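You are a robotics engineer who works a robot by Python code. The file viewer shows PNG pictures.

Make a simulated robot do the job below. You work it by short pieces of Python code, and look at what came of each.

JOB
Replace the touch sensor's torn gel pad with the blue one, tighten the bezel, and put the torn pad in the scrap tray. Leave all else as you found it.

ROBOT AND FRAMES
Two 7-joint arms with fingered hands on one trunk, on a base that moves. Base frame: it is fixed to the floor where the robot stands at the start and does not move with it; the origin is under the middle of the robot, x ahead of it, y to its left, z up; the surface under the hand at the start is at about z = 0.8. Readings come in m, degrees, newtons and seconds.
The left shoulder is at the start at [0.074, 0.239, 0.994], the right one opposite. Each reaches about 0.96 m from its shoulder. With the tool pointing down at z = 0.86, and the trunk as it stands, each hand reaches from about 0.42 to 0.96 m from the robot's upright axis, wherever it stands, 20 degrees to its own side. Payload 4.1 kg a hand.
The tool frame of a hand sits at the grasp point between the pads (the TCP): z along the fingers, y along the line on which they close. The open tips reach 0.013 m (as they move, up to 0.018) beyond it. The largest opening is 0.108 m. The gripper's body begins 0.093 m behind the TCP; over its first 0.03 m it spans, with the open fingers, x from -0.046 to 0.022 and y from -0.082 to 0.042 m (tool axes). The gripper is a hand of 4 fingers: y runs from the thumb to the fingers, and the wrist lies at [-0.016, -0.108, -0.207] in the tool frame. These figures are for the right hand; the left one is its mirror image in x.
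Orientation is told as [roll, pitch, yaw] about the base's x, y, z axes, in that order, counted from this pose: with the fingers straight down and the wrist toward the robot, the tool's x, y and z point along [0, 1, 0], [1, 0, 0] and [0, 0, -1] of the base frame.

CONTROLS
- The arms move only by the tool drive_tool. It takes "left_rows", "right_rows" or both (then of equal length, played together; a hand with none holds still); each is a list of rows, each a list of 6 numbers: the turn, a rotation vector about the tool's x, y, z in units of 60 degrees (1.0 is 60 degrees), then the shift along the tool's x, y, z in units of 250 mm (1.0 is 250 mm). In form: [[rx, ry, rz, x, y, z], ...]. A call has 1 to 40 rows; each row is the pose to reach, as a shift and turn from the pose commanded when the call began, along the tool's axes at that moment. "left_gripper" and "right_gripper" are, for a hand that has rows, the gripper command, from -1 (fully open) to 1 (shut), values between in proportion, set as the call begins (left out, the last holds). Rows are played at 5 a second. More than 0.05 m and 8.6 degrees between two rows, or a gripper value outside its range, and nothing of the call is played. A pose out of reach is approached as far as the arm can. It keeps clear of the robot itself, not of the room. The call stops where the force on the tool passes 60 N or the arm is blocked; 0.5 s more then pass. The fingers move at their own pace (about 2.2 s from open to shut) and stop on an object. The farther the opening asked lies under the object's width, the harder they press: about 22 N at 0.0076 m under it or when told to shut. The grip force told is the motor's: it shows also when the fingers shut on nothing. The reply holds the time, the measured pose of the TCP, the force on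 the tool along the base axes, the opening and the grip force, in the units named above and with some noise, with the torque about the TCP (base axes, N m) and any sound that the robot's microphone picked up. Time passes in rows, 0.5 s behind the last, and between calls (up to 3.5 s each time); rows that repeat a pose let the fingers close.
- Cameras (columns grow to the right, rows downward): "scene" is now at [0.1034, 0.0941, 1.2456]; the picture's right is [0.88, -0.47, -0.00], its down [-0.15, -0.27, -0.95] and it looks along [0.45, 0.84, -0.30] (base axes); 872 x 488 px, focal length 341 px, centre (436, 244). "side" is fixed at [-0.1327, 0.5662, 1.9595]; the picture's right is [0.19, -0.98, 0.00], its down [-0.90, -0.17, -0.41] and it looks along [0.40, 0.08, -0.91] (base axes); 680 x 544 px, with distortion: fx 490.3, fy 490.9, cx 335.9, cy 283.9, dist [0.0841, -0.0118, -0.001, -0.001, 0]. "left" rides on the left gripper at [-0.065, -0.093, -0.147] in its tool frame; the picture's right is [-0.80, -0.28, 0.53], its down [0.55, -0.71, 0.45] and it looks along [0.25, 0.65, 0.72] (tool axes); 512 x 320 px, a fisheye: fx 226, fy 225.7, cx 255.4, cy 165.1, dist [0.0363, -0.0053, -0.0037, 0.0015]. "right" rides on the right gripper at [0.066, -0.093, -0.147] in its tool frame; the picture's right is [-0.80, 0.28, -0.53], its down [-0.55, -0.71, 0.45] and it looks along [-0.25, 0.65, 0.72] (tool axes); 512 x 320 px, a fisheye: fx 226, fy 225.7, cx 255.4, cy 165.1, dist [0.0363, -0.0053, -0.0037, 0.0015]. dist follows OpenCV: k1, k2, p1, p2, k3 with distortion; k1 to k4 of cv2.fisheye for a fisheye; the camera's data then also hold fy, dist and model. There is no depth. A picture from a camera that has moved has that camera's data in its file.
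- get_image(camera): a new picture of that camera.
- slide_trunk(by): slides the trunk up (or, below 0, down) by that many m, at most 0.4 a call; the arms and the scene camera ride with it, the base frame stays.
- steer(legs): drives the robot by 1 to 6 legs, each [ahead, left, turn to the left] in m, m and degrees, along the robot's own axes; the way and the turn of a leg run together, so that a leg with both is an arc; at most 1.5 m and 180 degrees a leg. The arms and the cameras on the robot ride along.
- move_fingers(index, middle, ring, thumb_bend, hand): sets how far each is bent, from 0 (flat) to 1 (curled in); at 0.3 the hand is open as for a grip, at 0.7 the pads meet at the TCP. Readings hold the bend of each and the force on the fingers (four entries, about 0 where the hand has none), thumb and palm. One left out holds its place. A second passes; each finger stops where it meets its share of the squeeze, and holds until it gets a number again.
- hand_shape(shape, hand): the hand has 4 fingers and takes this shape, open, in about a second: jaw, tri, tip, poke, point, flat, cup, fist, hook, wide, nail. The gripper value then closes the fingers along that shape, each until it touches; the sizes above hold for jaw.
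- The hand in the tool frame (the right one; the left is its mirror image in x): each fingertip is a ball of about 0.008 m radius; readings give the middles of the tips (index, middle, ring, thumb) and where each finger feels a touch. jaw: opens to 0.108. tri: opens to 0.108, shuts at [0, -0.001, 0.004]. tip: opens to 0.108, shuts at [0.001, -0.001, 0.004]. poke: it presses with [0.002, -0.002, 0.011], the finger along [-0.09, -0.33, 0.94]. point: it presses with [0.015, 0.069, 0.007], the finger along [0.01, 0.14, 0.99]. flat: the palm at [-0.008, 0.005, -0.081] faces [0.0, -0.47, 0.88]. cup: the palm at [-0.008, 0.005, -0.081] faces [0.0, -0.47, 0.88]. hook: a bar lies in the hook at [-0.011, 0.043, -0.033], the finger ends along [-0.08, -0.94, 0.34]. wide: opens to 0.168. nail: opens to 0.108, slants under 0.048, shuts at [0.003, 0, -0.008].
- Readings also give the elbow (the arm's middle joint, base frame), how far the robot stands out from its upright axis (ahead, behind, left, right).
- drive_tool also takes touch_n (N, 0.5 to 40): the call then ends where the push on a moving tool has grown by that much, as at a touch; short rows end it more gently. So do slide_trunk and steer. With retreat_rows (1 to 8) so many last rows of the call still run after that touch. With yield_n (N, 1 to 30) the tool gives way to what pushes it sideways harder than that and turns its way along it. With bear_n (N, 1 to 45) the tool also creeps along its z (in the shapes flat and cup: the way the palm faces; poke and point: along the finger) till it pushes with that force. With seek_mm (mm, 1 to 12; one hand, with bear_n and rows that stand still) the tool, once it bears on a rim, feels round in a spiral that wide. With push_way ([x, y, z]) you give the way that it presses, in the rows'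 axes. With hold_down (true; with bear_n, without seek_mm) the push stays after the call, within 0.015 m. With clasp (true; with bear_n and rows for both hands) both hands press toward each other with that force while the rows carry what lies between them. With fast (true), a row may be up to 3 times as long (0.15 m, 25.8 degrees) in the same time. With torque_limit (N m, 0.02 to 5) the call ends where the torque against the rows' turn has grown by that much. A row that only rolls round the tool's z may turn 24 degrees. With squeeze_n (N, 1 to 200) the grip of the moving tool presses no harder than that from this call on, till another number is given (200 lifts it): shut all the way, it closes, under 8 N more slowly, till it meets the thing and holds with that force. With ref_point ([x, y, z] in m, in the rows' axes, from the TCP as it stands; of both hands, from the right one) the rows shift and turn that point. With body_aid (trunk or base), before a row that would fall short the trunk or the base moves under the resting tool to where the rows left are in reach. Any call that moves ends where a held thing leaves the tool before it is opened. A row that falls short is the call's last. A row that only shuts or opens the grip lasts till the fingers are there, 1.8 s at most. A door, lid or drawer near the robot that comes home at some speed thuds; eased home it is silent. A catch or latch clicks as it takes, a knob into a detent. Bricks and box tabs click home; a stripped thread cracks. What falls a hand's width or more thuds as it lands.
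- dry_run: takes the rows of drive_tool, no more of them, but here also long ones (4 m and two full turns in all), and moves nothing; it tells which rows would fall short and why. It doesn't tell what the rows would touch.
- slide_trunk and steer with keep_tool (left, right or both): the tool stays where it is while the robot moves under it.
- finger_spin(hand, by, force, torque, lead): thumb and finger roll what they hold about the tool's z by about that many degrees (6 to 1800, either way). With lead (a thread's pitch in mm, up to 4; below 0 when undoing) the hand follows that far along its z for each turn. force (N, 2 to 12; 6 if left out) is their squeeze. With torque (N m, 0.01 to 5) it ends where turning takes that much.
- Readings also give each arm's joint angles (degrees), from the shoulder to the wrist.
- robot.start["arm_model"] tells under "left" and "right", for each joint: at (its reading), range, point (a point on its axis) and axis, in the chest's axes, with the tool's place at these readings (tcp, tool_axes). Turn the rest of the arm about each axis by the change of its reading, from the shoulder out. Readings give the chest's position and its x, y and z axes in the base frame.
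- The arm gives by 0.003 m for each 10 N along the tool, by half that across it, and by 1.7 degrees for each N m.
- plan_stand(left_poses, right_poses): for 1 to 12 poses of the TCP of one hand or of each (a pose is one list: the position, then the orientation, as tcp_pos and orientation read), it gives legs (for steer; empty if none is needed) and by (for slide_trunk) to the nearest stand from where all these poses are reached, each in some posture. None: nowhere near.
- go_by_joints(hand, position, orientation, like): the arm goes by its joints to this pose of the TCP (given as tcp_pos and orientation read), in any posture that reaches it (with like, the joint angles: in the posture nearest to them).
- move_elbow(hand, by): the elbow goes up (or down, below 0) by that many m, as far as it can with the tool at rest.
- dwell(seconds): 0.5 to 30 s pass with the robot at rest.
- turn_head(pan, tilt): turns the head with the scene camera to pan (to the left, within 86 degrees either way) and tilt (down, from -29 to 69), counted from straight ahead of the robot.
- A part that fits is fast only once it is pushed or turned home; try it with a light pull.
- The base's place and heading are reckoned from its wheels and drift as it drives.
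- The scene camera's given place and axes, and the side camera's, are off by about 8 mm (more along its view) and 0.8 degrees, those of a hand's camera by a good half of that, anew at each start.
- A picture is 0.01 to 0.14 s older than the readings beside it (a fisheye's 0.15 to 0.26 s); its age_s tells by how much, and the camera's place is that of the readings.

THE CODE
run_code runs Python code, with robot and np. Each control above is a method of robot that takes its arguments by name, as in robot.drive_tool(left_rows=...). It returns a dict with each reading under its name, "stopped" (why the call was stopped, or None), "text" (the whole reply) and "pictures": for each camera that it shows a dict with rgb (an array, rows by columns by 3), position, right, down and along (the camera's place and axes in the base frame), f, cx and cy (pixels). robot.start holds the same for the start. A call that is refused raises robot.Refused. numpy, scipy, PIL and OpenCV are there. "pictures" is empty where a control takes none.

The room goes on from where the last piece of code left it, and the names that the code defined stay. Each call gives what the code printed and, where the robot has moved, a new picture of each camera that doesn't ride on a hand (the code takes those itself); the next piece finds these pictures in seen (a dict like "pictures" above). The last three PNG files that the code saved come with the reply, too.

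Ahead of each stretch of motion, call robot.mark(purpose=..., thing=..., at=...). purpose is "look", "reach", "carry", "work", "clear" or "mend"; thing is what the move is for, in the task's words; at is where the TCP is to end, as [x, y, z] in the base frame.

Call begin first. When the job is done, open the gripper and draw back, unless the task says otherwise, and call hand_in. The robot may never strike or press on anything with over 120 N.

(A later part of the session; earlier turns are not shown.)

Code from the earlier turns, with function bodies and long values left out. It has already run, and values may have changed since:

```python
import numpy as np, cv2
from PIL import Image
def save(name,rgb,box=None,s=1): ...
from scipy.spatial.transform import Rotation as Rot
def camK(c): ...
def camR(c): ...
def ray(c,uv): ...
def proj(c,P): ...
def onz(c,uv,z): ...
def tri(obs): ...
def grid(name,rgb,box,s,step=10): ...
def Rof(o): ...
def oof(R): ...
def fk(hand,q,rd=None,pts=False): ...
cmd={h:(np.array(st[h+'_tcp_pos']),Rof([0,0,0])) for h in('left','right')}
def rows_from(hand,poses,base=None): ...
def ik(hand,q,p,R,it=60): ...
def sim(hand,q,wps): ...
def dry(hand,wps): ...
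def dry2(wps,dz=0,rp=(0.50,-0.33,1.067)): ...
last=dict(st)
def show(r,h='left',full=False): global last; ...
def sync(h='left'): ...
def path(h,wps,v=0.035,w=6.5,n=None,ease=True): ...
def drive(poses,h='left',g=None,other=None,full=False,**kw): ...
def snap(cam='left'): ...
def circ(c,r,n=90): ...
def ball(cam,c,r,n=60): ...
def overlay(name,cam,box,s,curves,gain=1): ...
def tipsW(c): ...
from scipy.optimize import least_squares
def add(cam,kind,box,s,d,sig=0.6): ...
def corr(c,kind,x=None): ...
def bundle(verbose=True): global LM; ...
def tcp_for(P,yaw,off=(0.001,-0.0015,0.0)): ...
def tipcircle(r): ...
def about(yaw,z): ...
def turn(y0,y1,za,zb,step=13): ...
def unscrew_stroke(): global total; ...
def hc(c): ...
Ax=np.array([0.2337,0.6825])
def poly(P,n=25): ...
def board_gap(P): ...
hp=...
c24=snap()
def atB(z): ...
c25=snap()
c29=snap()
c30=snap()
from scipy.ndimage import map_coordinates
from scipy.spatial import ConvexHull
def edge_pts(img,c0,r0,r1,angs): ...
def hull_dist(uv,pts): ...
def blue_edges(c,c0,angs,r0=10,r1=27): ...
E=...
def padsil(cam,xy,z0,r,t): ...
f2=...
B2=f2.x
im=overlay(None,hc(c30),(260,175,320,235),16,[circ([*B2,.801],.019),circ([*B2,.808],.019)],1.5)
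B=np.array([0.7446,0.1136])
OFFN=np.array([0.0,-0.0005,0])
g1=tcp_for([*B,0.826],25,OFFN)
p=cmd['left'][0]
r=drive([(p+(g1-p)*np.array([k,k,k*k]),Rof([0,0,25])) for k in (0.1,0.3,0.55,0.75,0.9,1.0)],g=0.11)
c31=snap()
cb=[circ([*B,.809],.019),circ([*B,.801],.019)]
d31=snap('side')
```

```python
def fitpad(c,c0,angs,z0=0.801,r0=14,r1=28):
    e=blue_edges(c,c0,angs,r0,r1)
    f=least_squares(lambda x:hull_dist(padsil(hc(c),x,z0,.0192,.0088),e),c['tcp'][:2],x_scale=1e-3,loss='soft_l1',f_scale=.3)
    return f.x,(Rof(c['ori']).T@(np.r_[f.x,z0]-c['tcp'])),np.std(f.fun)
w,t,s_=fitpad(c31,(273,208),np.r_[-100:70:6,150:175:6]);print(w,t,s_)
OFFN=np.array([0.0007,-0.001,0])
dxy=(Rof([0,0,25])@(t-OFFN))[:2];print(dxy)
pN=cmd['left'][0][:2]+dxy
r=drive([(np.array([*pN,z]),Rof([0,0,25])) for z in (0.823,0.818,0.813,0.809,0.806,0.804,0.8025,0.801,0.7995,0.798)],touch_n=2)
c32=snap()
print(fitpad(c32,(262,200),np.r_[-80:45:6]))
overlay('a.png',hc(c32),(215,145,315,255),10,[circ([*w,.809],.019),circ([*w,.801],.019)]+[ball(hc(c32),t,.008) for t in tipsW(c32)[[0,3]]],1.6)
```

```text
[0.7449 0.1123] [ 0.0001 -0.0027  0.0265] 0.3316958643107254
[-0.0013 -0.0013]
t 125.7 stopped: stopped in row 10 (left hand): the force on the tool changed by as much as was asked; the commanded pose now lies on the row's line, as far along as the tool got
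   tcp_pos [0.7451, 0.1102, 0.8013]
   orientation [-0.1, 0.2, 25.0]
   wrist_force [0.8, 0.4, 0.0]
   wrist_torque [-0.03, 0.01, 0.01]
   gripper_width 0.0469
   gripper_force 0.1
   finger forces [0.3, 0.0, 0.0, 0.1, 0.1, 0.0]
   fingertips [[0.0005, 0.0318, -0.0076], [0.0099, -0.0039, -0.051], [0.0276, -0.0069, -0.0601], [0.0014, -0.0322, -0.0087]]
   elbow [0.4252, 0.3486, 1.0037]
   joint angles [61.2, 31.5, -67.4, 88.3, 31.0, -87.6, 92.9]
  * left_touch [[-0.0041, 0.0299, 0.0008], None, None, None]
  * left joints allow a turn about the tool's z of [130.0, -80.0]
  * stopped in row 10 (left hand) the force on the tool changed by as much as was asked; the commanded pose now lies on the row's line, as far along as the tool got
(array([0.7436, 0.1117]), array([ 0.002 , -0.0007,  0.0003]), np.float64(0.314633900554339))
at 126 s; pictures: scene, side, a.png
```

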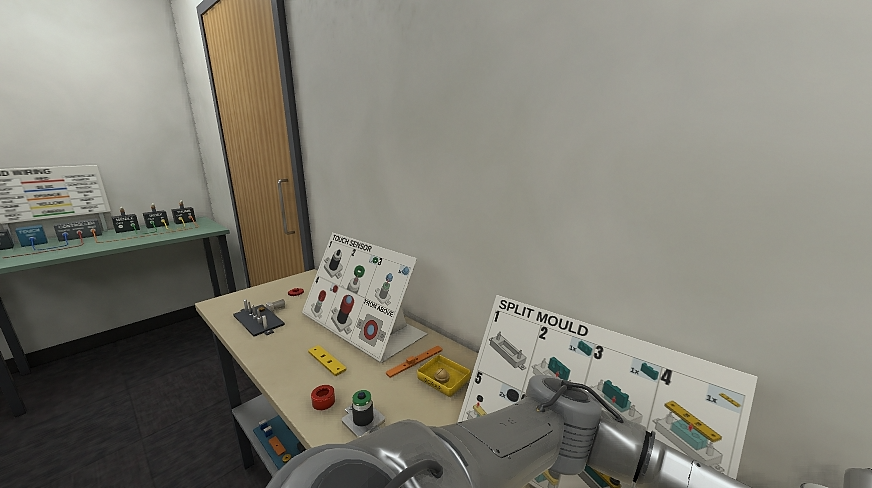

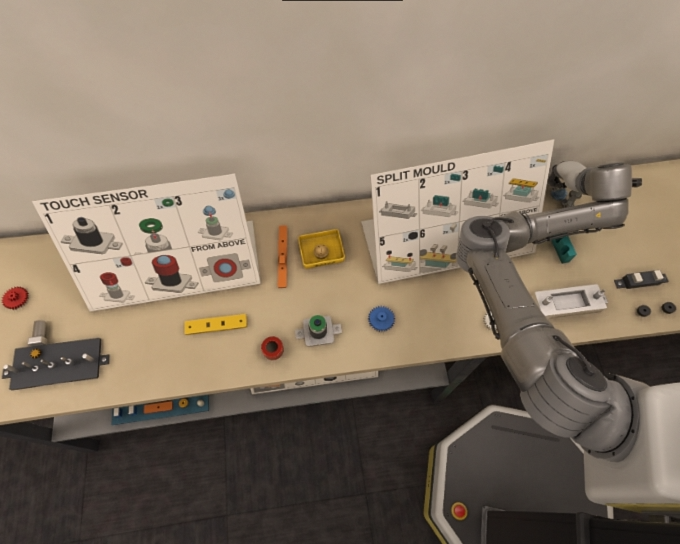

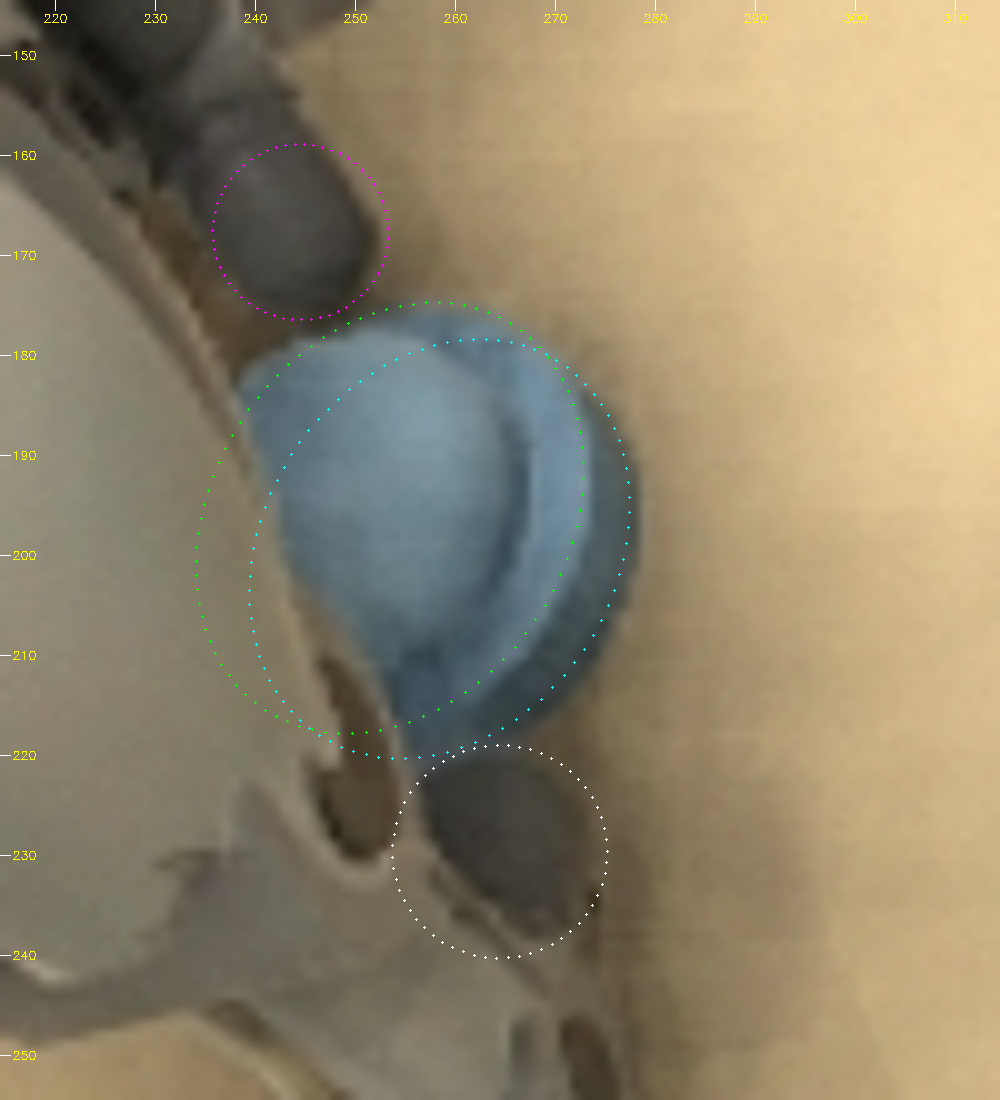

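```python
Rn=Rof([0,0,25])@Rot.from_rotvec([np.radians(-0.8),0,0]).as_matrix()
cmd['left']=(cmd['left'][0],Rof([-0.1,0.2,25]))
pn=cmd['left'][0]+Rof([0,0,25])@np.array([0.0007,0,0])
r=drive([(pn,Rn)]*4,bear_n=3.5)
r=drive([cmd['left']]*8,g=1,squeeze_n=5,bear_n=3.5)
c33=snap()
overlay('a.png',hc(c33),(215,145,315,255),10,[circ([*w,.809],.019),circ([*w,.801],.019)]+[ball(hc(c33),t,.007) for t in tipsW(c33)[[0,3]]],1.6)
```

```text
t 126.6 stopped: None
   tcp_pos [0.744, 0.1123, 0.8003]
   orientation [0.1, -0.8, 25.1]
   wrist_force [-0.1, -0.2, 2.3]
   wrist_torque [0.0, 0.04, 0.0]
   gripper_width 0.0478
   gripper_force 0.0
   finger forces [0.8, 0.1, 0.0, 0.0, 2.9, 0.0]
   fingertips [[0.0005, 0.0318, -0.0076], [0.0099, -0.0039, -0.051], [0.0276, -0.0069, -0.0601], [0.0014, -0.0322, -0.0087]]
   elbow [0.4243, 0.3512, 1.0008]
   joint angles [61.0, 31.5, -67.8, 88.6, 29.9, -87.8, 93.3]
  * left_mean force [-0.22, -0.45, 3.65]
  * left_touch [[-0.0042, 0.0295, 0.001], None, None, [-0.0025, -0.0284, -0.0002]]
  * right_mean force [0.39, -0.05, 0.14]
  * left joints allow a turn about the tool's z of [140.0, -80.0]
t 128.5 stopped: None
   tcp_pos [0.7439, 0.1124, 0.8001]
   orientation [0.1, -0.9, 25.1]
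   wrist_force [-0.8, -1.0, 3.7]
   wrist_torque [-0.02, 0.07, -0.02]
   gripper_width 0.0352
   gripper_force 4.9
   finger forces [4.7, 0.1, 0.0, 0.0, 7.6, 0.0]
   fingertips [[-0.0011, 0.0235, -0.0083], [0.0098, -0.0041, -0.0592], [0.0263, -0.0065, -0.0683], [0.0011, -0.0266, -0.0085]]
   elbow [0.4242, 0.3522, 1.0005]
   joint angles [61.0, 31.5, -67.8, 88.5, 29.8, -87.7, 93.3]
  * left_mean force [-0.33, 0.09, 3.03]
  * left_touch [[-0.0018, 0.0187, -0.0067], None, None, [-0.002, -0.0215, -0.0052]]
  * right_mean force [-0.09, 0.04, 0.15]
  * left joints allow a turn about the tool's z of [140.0, -80.0]
at 129 s; pictures: scene, side, a.png
```

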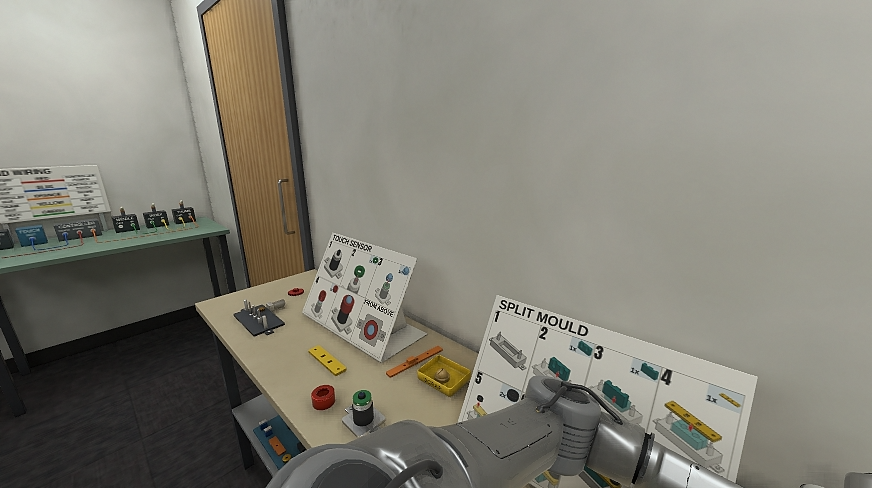

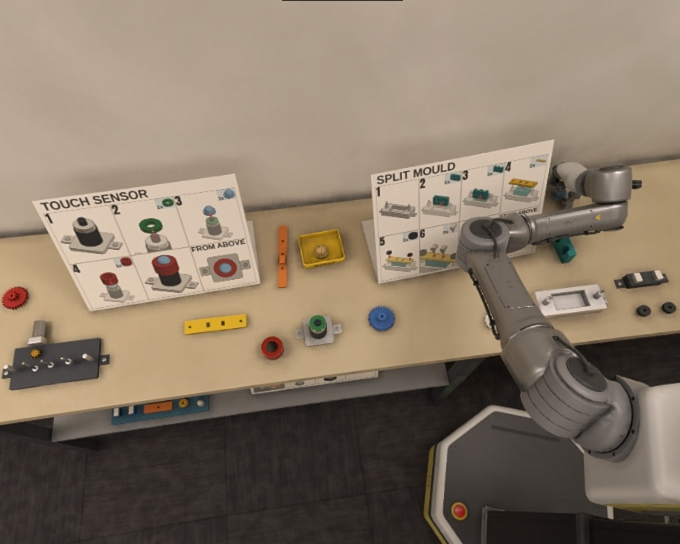

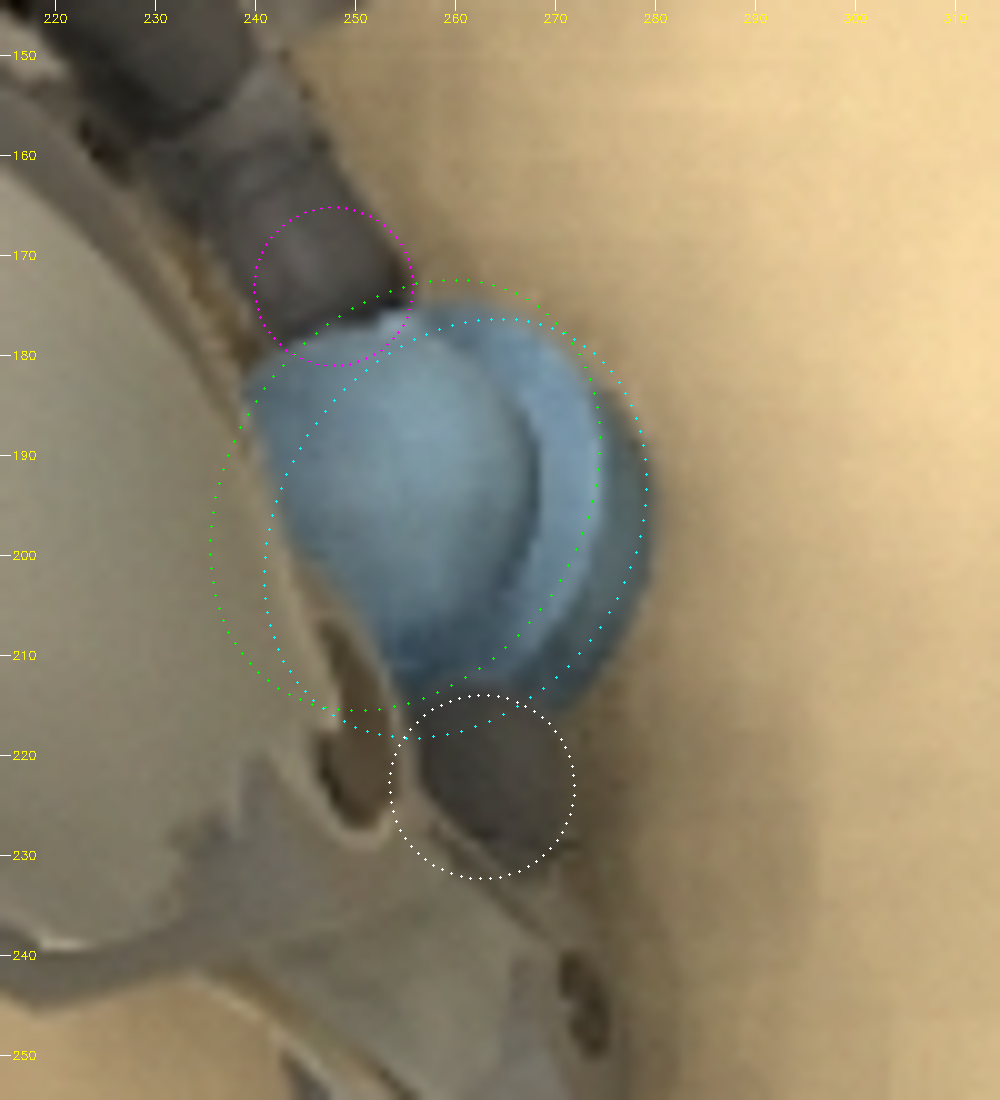

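```python
p=np.array(last['left_tcp_pos']);cmd['left']=(p-[0,0,0.001],Rn)
r=drive([(p+[0,0,d],Rn) for d in (0.001,0.0035,0.006)])
c34=snap()
show(robot.dwell(seconds=1.5))
c35=snap()
def shift_between(a,b,angs=np.r_[-75:40:5],c0=(258,196)):
    ea=blue_edges(a,c0,angs,14,28);eb=blue_edges(b,c0,angs,14,28)
    return np.round(np.linalg.norm(eb-c0,axis=1)-np.linalg.norm(ea-c0,axis=1),1)
print(shift_between(c33,c34));print(shift_between(c34,c35))
Image.fromarray(np.hstack([overlay(None,hc(c),(228,155,292,240),7.5,[],1.6) for c in (c33,c34,c35)])).save('a.png')
```

```text
t 129.5 stopped: None
   tcp_pos [0.7451, 0.1115, 0.8053]
   orientation [0.1, -0.9, 25.1]
   wrist_force [0.3, -0.6, -0.2]
   wrist_torque [0.0, -0.02, 0.01]
   gripper_width 0.0345
   gripper_force 4.8
   finger forces [3.9, 0.1, 0.1, 0.0, 3.8, 0.0]
   fingertips [[-0.0005, 0.0239, -0.0083], [0.0108, -0.0028, -0.0613], [0.027, -0.0048, -0.0678], [0.0009, -0.0257, -0.0088]]
   elbow [0.4245, 0.351, 1.003]
   joint angles [61.2, 31.6, -67.5, 88.9, 30.0, -88.3, 93.1]
  * left_touch [[-0.002, 0.0193, -0.0083], None, None, [0.0008, -0.0206, -0.0069]]
  * left joints allow a turn about the tool's z of [140.0, -80.0]
t 131.0 stopped: None
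   tcp_pos [0.7451, 0.1113, 0.8052]
   orientation [0.1, -0.9, 25.1]
   wrist_force [0.8, -0.6, 0.5]
   wrist_torque [0.01, -0.01, -0.02]
   gripper_width 0.0345
   gripper_force 5.2
   finger forces [3.9, 0.0, 0.1, 0.1, 3.8, 0.1]
   fingertips [[-0.0005, 0.0239, -0.0083], [0.0108, -0.0028, -0.0613], [0.027, -0.0048, -0.0678], [0.0009, -0.0257, -0.0088]]
   elbow [0.4245, 0.351, 1.003]
   joint angles [61.2, 31.6, -67.5, 88.9, 30.0, -88.2, 93.1]
  * left_mean force [0.12, 0.06, -0.07]
  * left_touch [[-0.0025, 0.0194, -0.0087], None, None, [0.0004, -0.0196, -0.0072]]
  * right_mean force [-0.06, 0.02, 0.06]
[-0.1 -0.2 -0.2 -0.1 -0.1  0.1  0.2  0.3  0.4  0.4  0.7  0.9  0.8  0.4
  0.3  0.5  0.6  0.4  0.5  0.6  0.6  0.6  1. ]
[-0.2 -0.1 -0.1  0.  -0.   0.  -0.   0.  -0.   0.  -0.2 -0.   0.1  0.1
  0.1  0.1 -0.3  0.   0.  -0.   0.2  0.3  0. ]
at 131 s; pictures: scene, side, a.png
```

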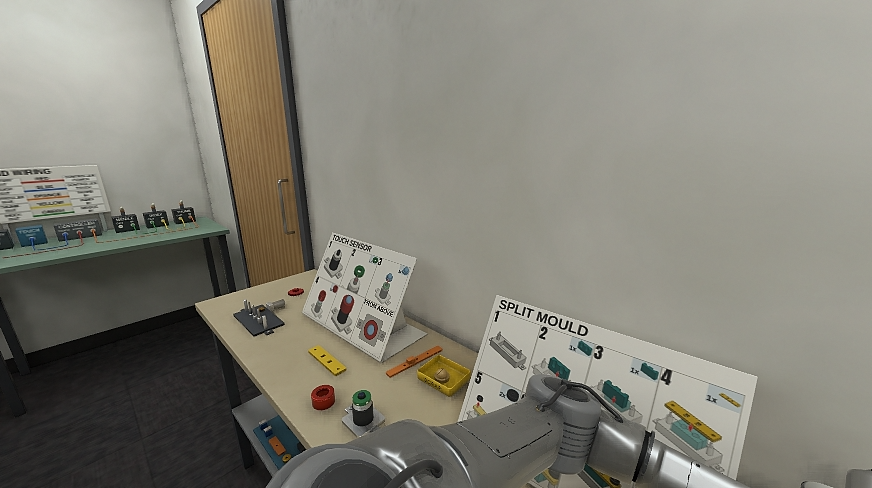

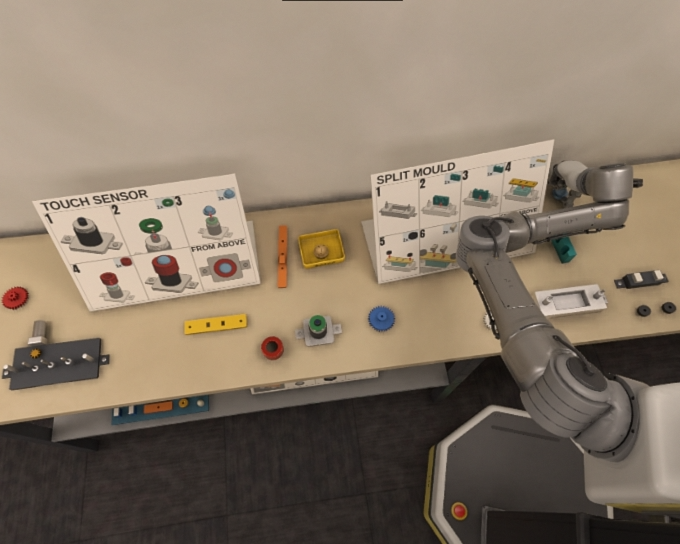

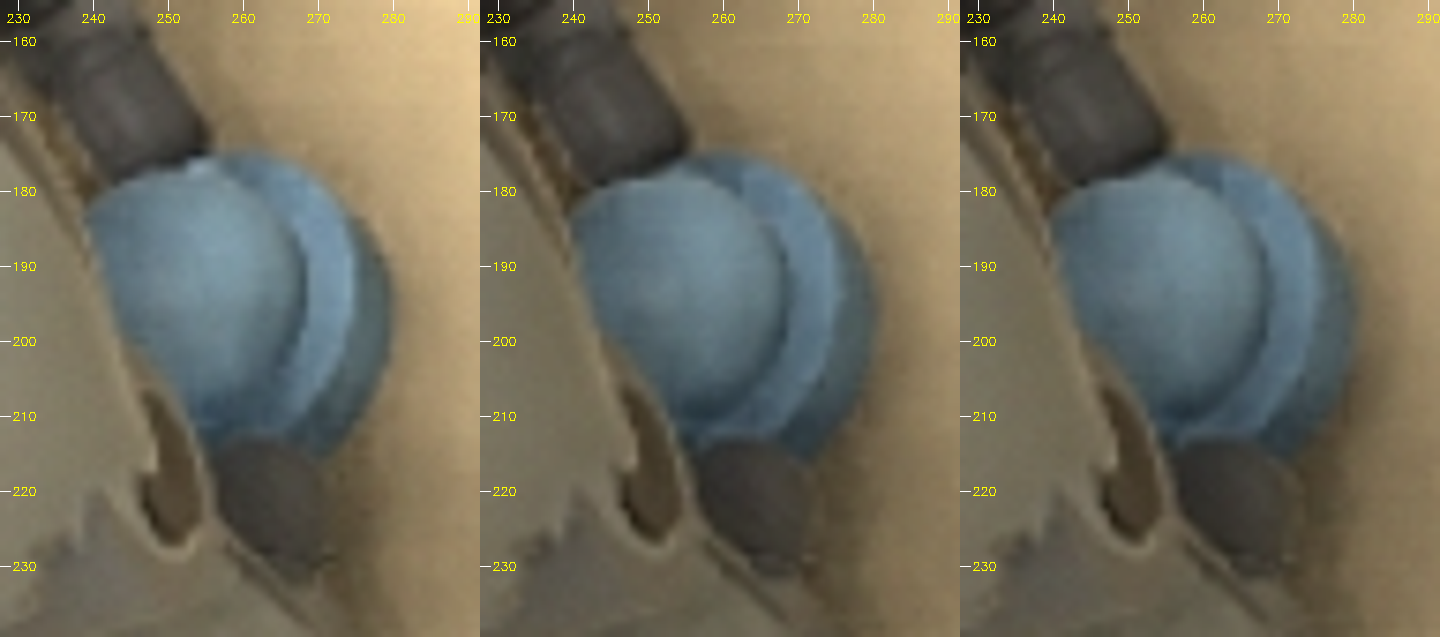

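```python
RX=Rot.from_rotvec([np.radians(-0.8),0,0]).as_matrix()
def on(y): return oof(Rof([0,0,y])@RX)
p=cmd['left'][0]
back=[(p+[0,0,0.06],on(25)),([0.735,0.11,0.96],on(22)),([0.70,0.105,1.075],on(3)),([0.615,0.27,1.12],on(-30)),([0.50,0.48,1.12],on(-35)),([0.34,0.635,1.065],on(-15)),([0.255,0.677,0.975],on(5)),([0.235,0.683,0.905],on(10))]
Lp=path('left',back,v=0.036,w=6)
dr=robot.dry_run(left_rows=rows_from('left',Lp+[about(10,0.866)]));gap=min(float(board_gap(p_+hp@R_.T).min()) for p_,R_ in Lp)
print(len(Lp),dr['text'].split('\n')[0],gap)
if 'every row' in dr['text'] and gap>0.04:
    robot.mark(purpose='carry',thing='blue gel pad',at=[0.235,0.683,0.866])
    r=drive(Lp)
    c36=snap();print(shift_between(c35,c36))
    cvr=[circ([*Ax,.866],.0185),circ([*Ax,.866],.007),circ([*Ax,.848],.0215)]
    overlay('a.png',hc(c36),(220,145,340,265),9,cvr,1.4)
    s36=snap('scene');overlay('b.png',corr(s36,'scene'),(330,350,400,435),13,[],1.3)
```

```text
36 every row is in reach 0.053041721155722095
t 134.7 stopped: stopped in row 17 (left hand): the held thing left the tool; the commanded pose is now the measured one
   tcp_pos [0.6255, 0.2527, 1.1189]
   orientation [0.5, -0.9, -28.6]
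   wrist_force [0.6, -0.3, 0.0]
   wrist_torque [0.0, -0.02, -0.02]
   gripper_width 0.0167
   gripper_force 0.0
   finger forces [0.0, 0.0, 0.0, 0.1, 0.0, 0.0]
   fingertips [[-0.0023, 0.017, -0.007], [0.008, -0.0048, -0.0509], [0.0269, -0.0083, -0.0596], [-0.0015, -0.0174, -0.0091]]
   elbow [0.3257, 0.5392, 1.151]
   joint angles [63.3, 68.4, -29.4, 118.6, 81.0, -84.9, 32.0]
  * left joints allow a turn about the tool's z of [180.0, -180.0]
  * heard thud
  * stopped in row 17 (left hand) the held thing left the tool; the commanded pose is now the measured one
[ 2.7  2.9  2.8  2.9  3.5  3.8  4.5  5.5  6.3 -1.4  4.5  3.   4.5 -0.3
  4.5 -1.8  5.   4.6  4.3  4.   3.8  3.4 -4.5]
at 135 s; pictures: scene, side, a.png, b.png
```

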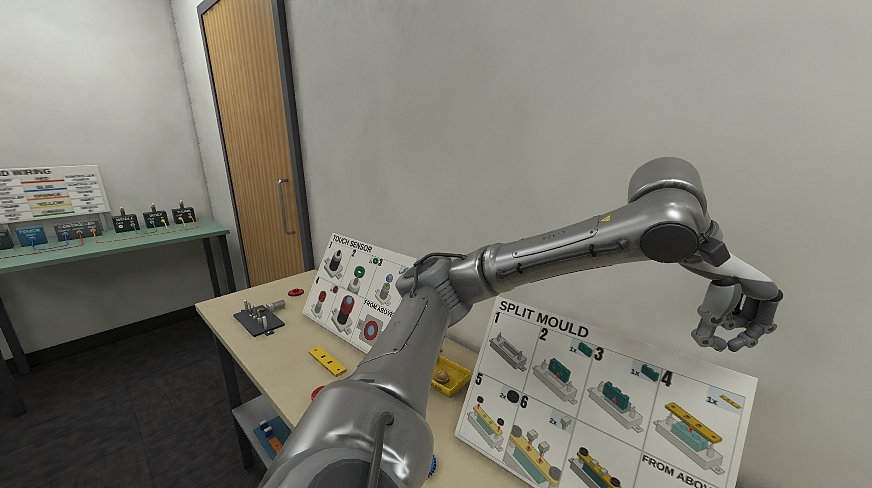

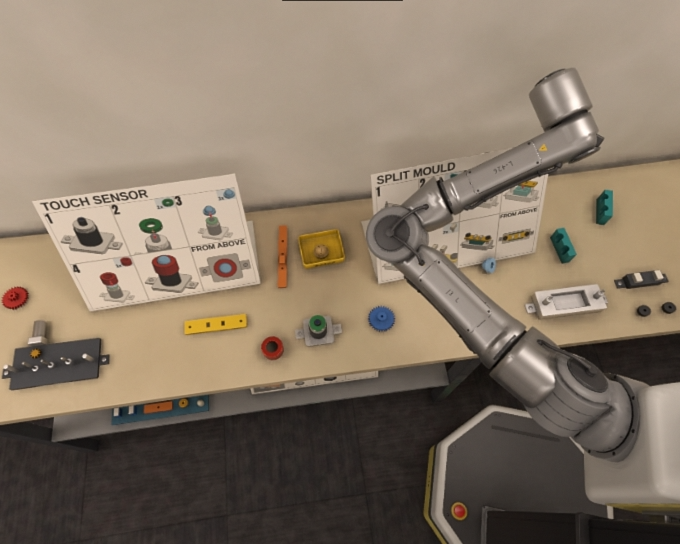

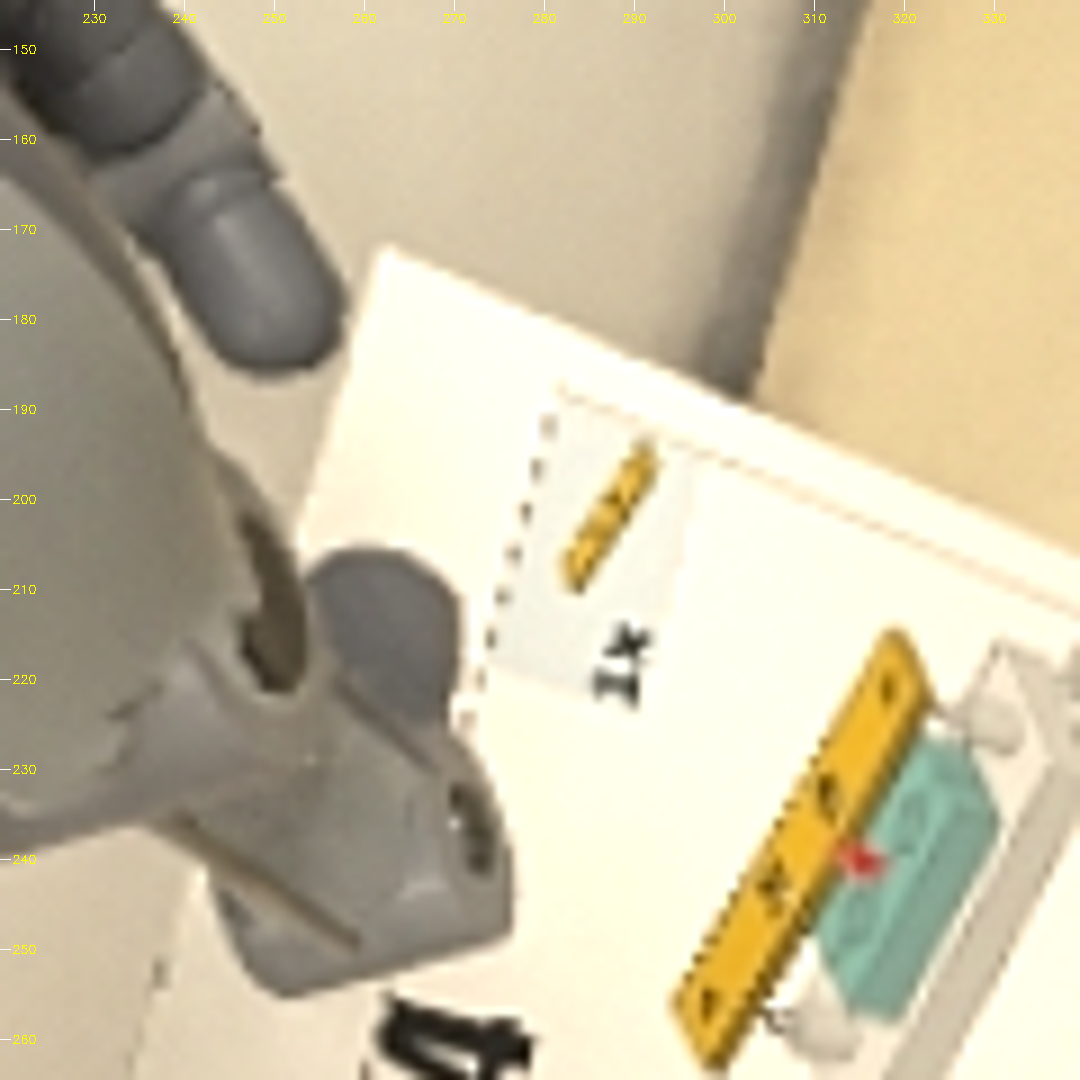

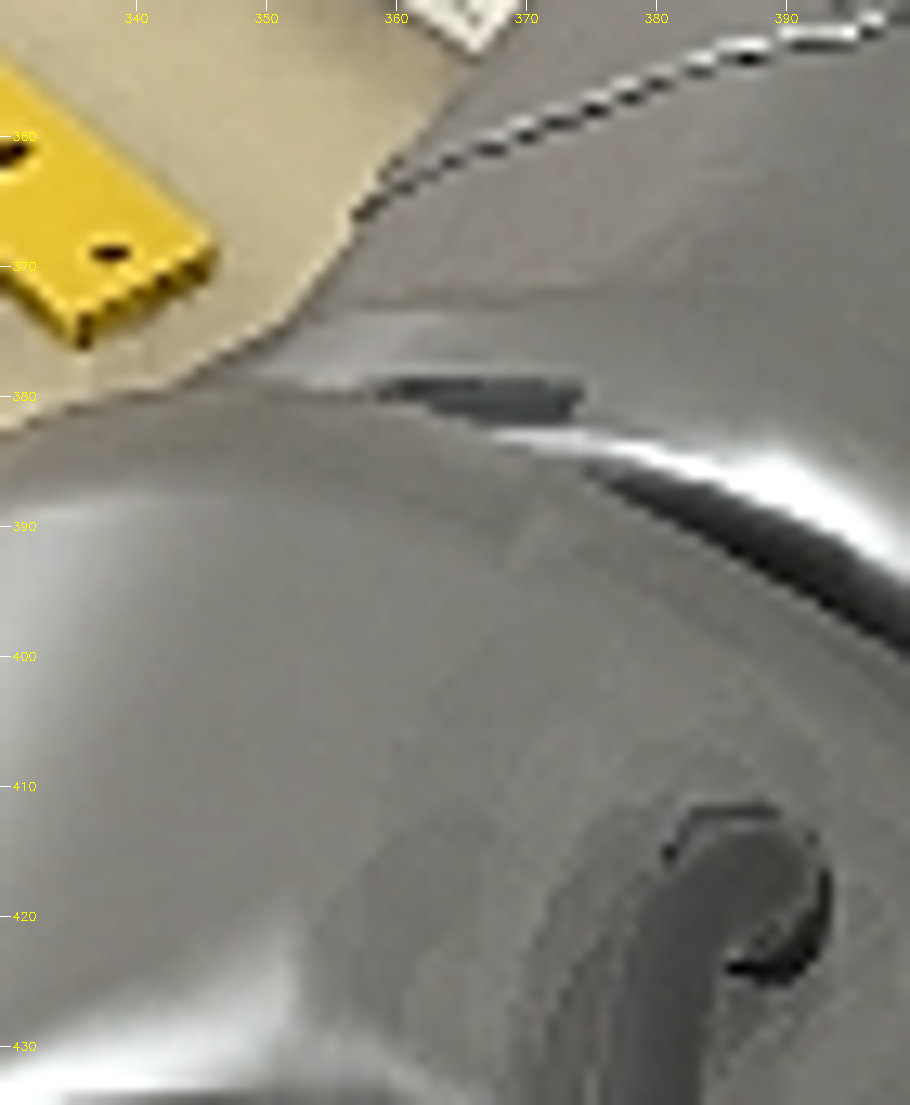

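```python
d37=snap('side');c37=snap()
grid('a.png',d37['rgb'],(440,220,540,345),9)
save('b.png',c37['rgb'],None,2.5)
c37r=robot.get_image(camera='right')['pictures']['right'];save('c.png',c37r['rgb'],None,2)
print(onz(corr(d37,'side'),(489,266),0.815))
```

```text
[0.4828 0.2842 0.815 ]
at 135 s; pictures: a.png, b.png, c.png
```

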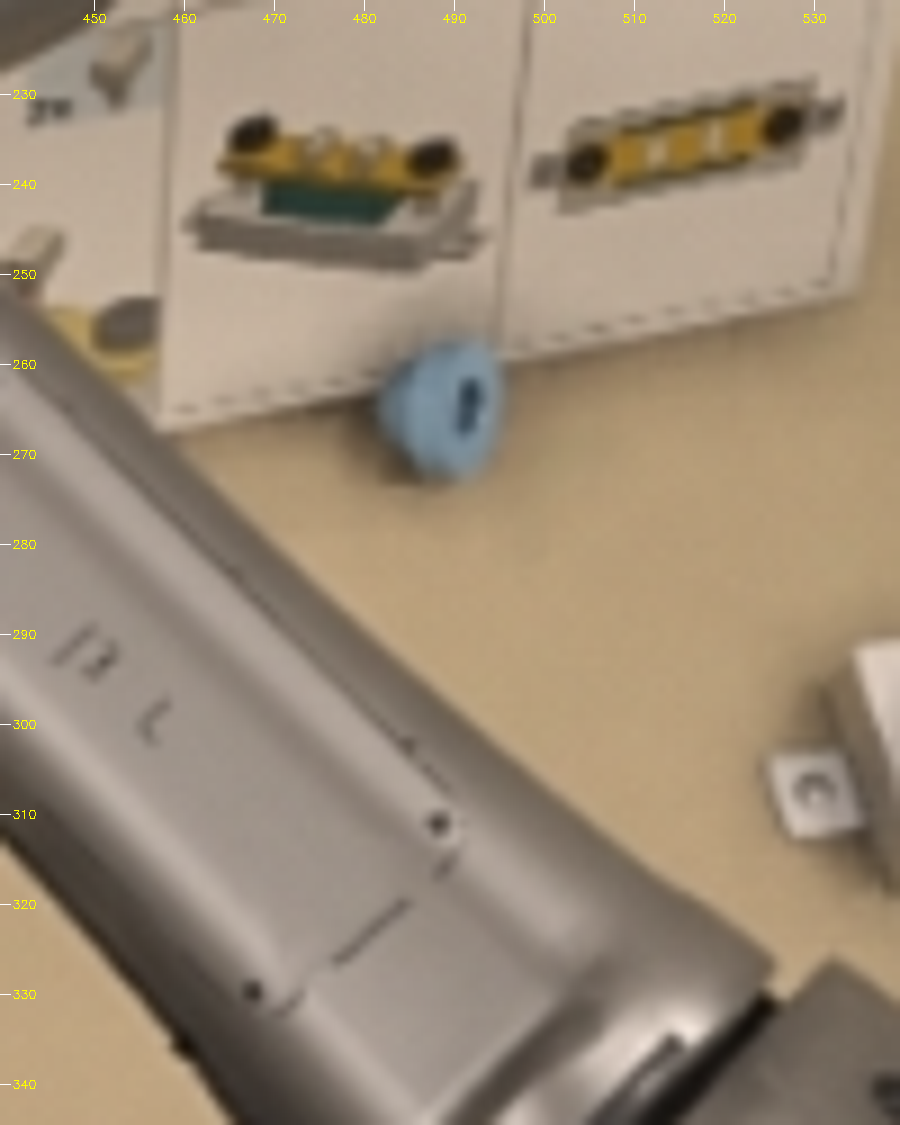

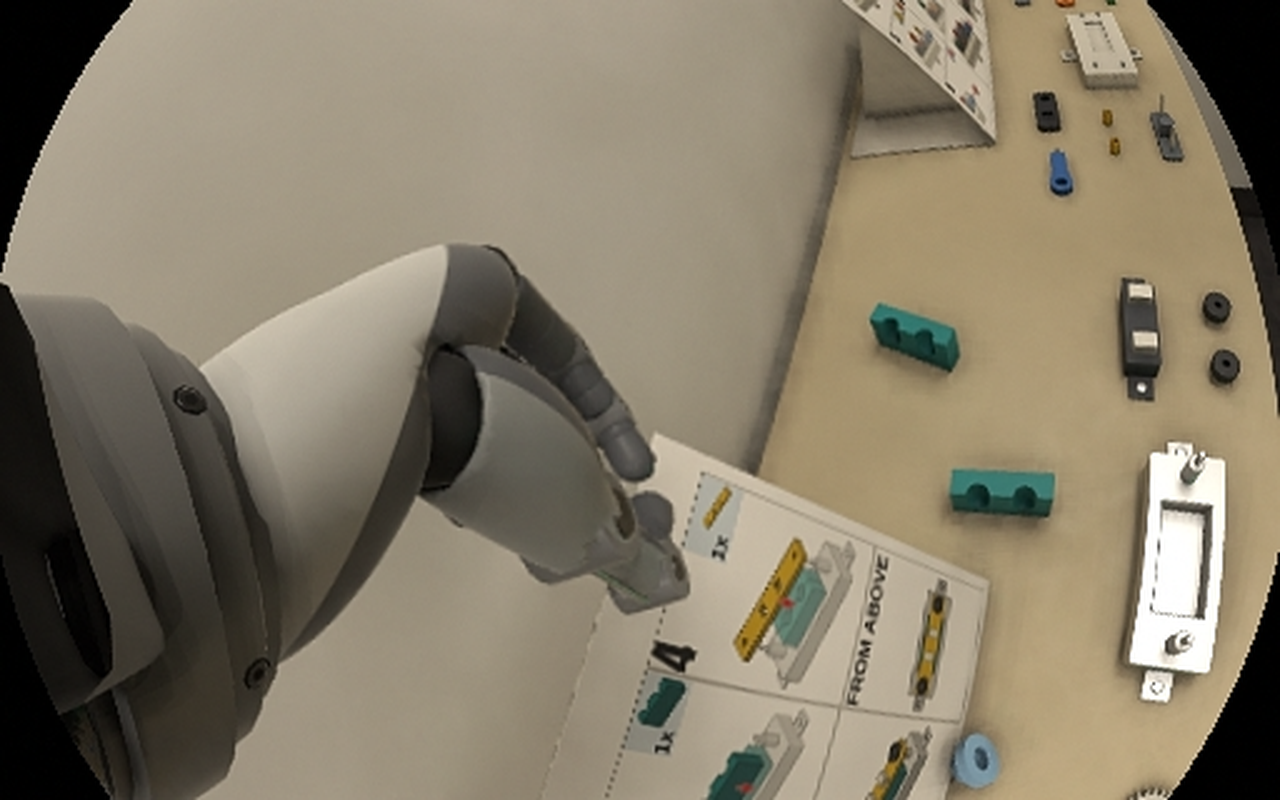

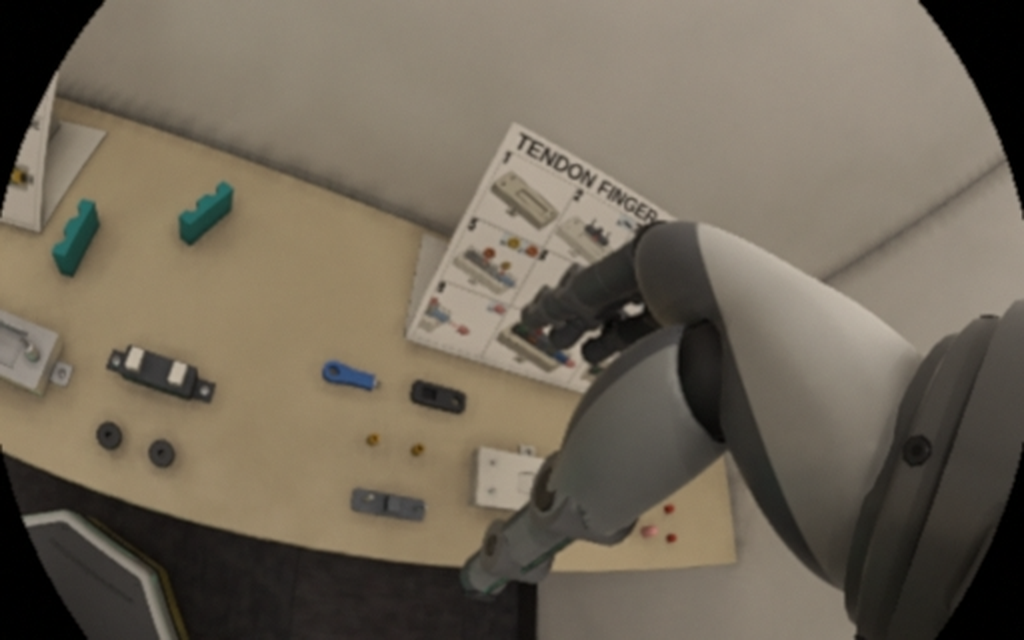

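```python
robot.mark(purpose='mend',thing='blue gel pad',at=list(last['left_tcp_pos']))
show(robot.dwell(seconds=2.0))
d38=snap('side');c38=snap()
grid('a.png',d38['rgb'],(440,220,540,345),9)
grid('b.png',c38['rgb'],(340,230,512,320),7)
```

```text
t 137.3 stopped: None
   tcp_pos [0.6245, 0.2521, 1.1193]
   orientation [0.2, -1.1, -28.6]
   wrist_force [0.5, 0.2, 0.7]
   wrist_torque [0.0, 0.01, 0.0]
   gripper_width 0.0
   gripper_force 5.2
   finger forces [0.0, 0.0, 0.0, 0.0, 0.1, 0.0]
   fingertips [[-0.0042, 0.0058, -0.0086], [0.0091, -0.0038, -0.0618], [0.0265, -0.0055, -0.0689], [-0.0026, -0.0058, -0.0086]]
   elbow [0.3257, 0.5344, 1.1524]
   joint angles [63.4, 68.3, -29.5, 118.6, 80.8, -84.9, 32.2]
  * left_mean force [-0.1, -0.24, -0.03]
  * right_mean force [0.14, 0.01, -0.11]
at 137 s; pictures: scene, side, a.png, b.png
```

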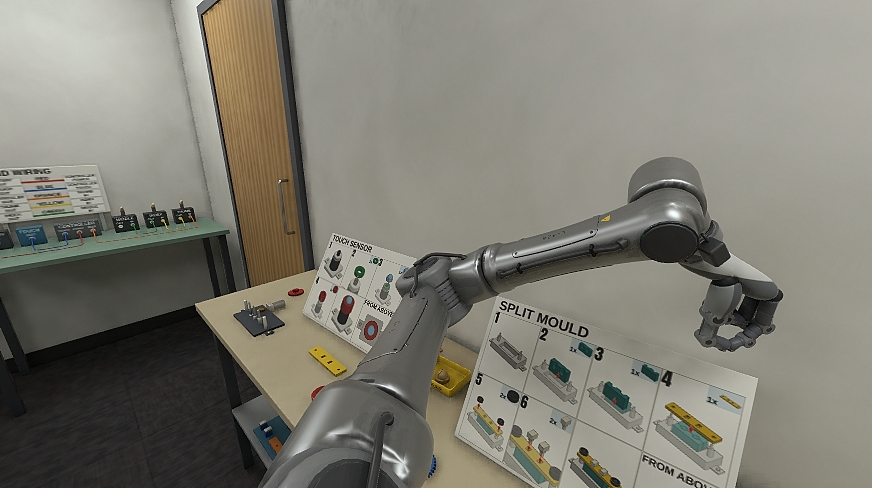

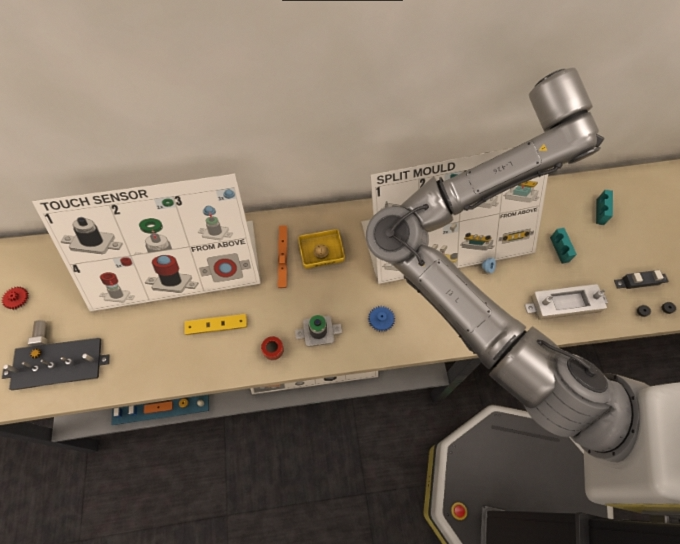

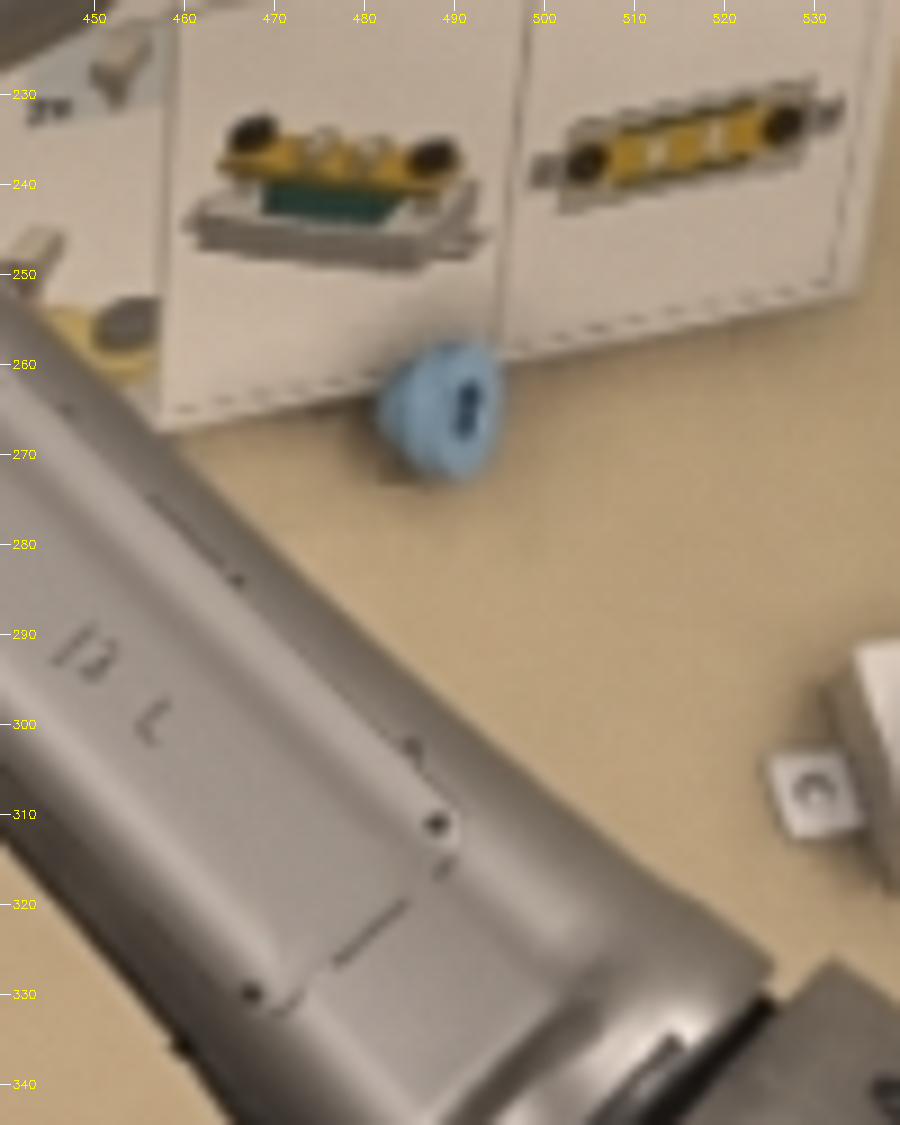

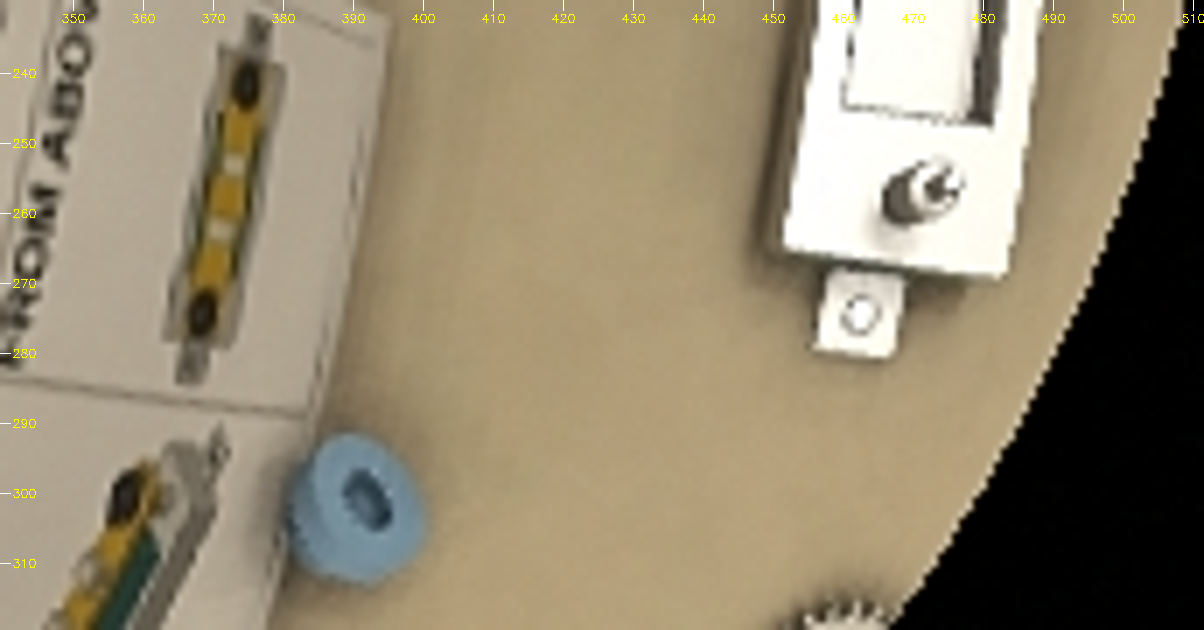

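```python
def nvec(az,el): return np.array([np.cos(el)*np.cos(az),np.cos(el)*np.sin(az),np.sin(el)])
def ring(c,n,r,k=72):
    u=np.cross(n,[0.13,0.21,1.0]);u/=np.linalg.norm(u);v=np.cross(n,u);a=np.linspace(0,2*np.pi,k,endpoint=False)
    return c+r*(np.outer(np.cos(a),u)+np.outer(np.sin(a),v))
TF=0.008;RF=0.019;RD=0.014
def padcurves(c,n):   # c: centre of the base face, n: its outward normal
    return [ring(c,n,RF),ring(c-n*TF,n,RF),ring(c,n,0.007)]
def dome(c,n,RD=RD,H=0.014): return np.vstack([ring(c-n*(TF+H*np.sin(t)),n,RD*np.cos(t),36) for t in np.radians([0,15,30,45,60,75,88])])
def sil_res(cam,c,n,pts,**k):
    cv_=padcurves(c,n)
    return np.minimum(hull_dist(proj(cam,np.vstack(cv_[:2])),pts),hull_dist(proj(cam,dome(c,n,**k)),pts))
dS=corr(d38,'side');hS=hc(c38)
eS=blue_edges(d38,(489,265.5),np.r_[0:360:10],3,11);eH=blue_edges(c38,(390.5,302),np.r_[0:360:10],5,15)
holeS=np.array([491.4,265.2]);holeH=np.array([391.9,301.0])
print(tri([(dS,holeS),(hS,holeH)]))
def rf(x):
    c=x[:3];n=nvec(x[3],x[4])
    return np.r_[sil_res(dS,c,n,eS+x[5:7]),sil_res(hS,c,n,eH),3*(proj(dS,c)[0]-holeS-x[5:7]),3*(proj(hS,c)[0]-holeH),x[5:7]/0.7]
f=least_squares(rf,[0.48,0.277,0.82,np.radians(-100),np.radians(42),0,0],x_scale=[1e-3]*3+[.03]*2+[1,1],loss='soft_l1',f_scale=.4)
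print(f.x[:3],np.degrees(f.x[3:5]),f.x[5:],np.std(f.fun))
Pc=f.x[:3];Pn=nvec(*f.x[3:5])
allp=np.vstack(padcurves(Pc,Pn)[:2]+[dome(Pc,Pn)]);print('lowest',allp[:,2].min(),dome(Pc,Pn)[:,2].min(),'board gap',board_gap(allp).min())
Image.fromarray(np.hstack([overlay(None,dS,(470,245,510,285),17,padcurves(Pc,Pn)+[dome(Pc,Pn)[::2]]),overlay(None,hS,(370,280,410,320),17,padcurves(Pc,Pn)+[dome(Pc,Pn)[::2]])])).save('a.png')
```

```text
(array([0.4839, 0.2789, 0.8187]), [0.0004, 0.0004])
[0.4835 0.2793 0.8205] [-110.1115   44.5548] [ 0.901  -0.0034] 0.5528264493670287
lowest 0.8008816233035515 0.8008816233035515 board gap 0.005102520223354635
at 137 s; pictures: a.png
```

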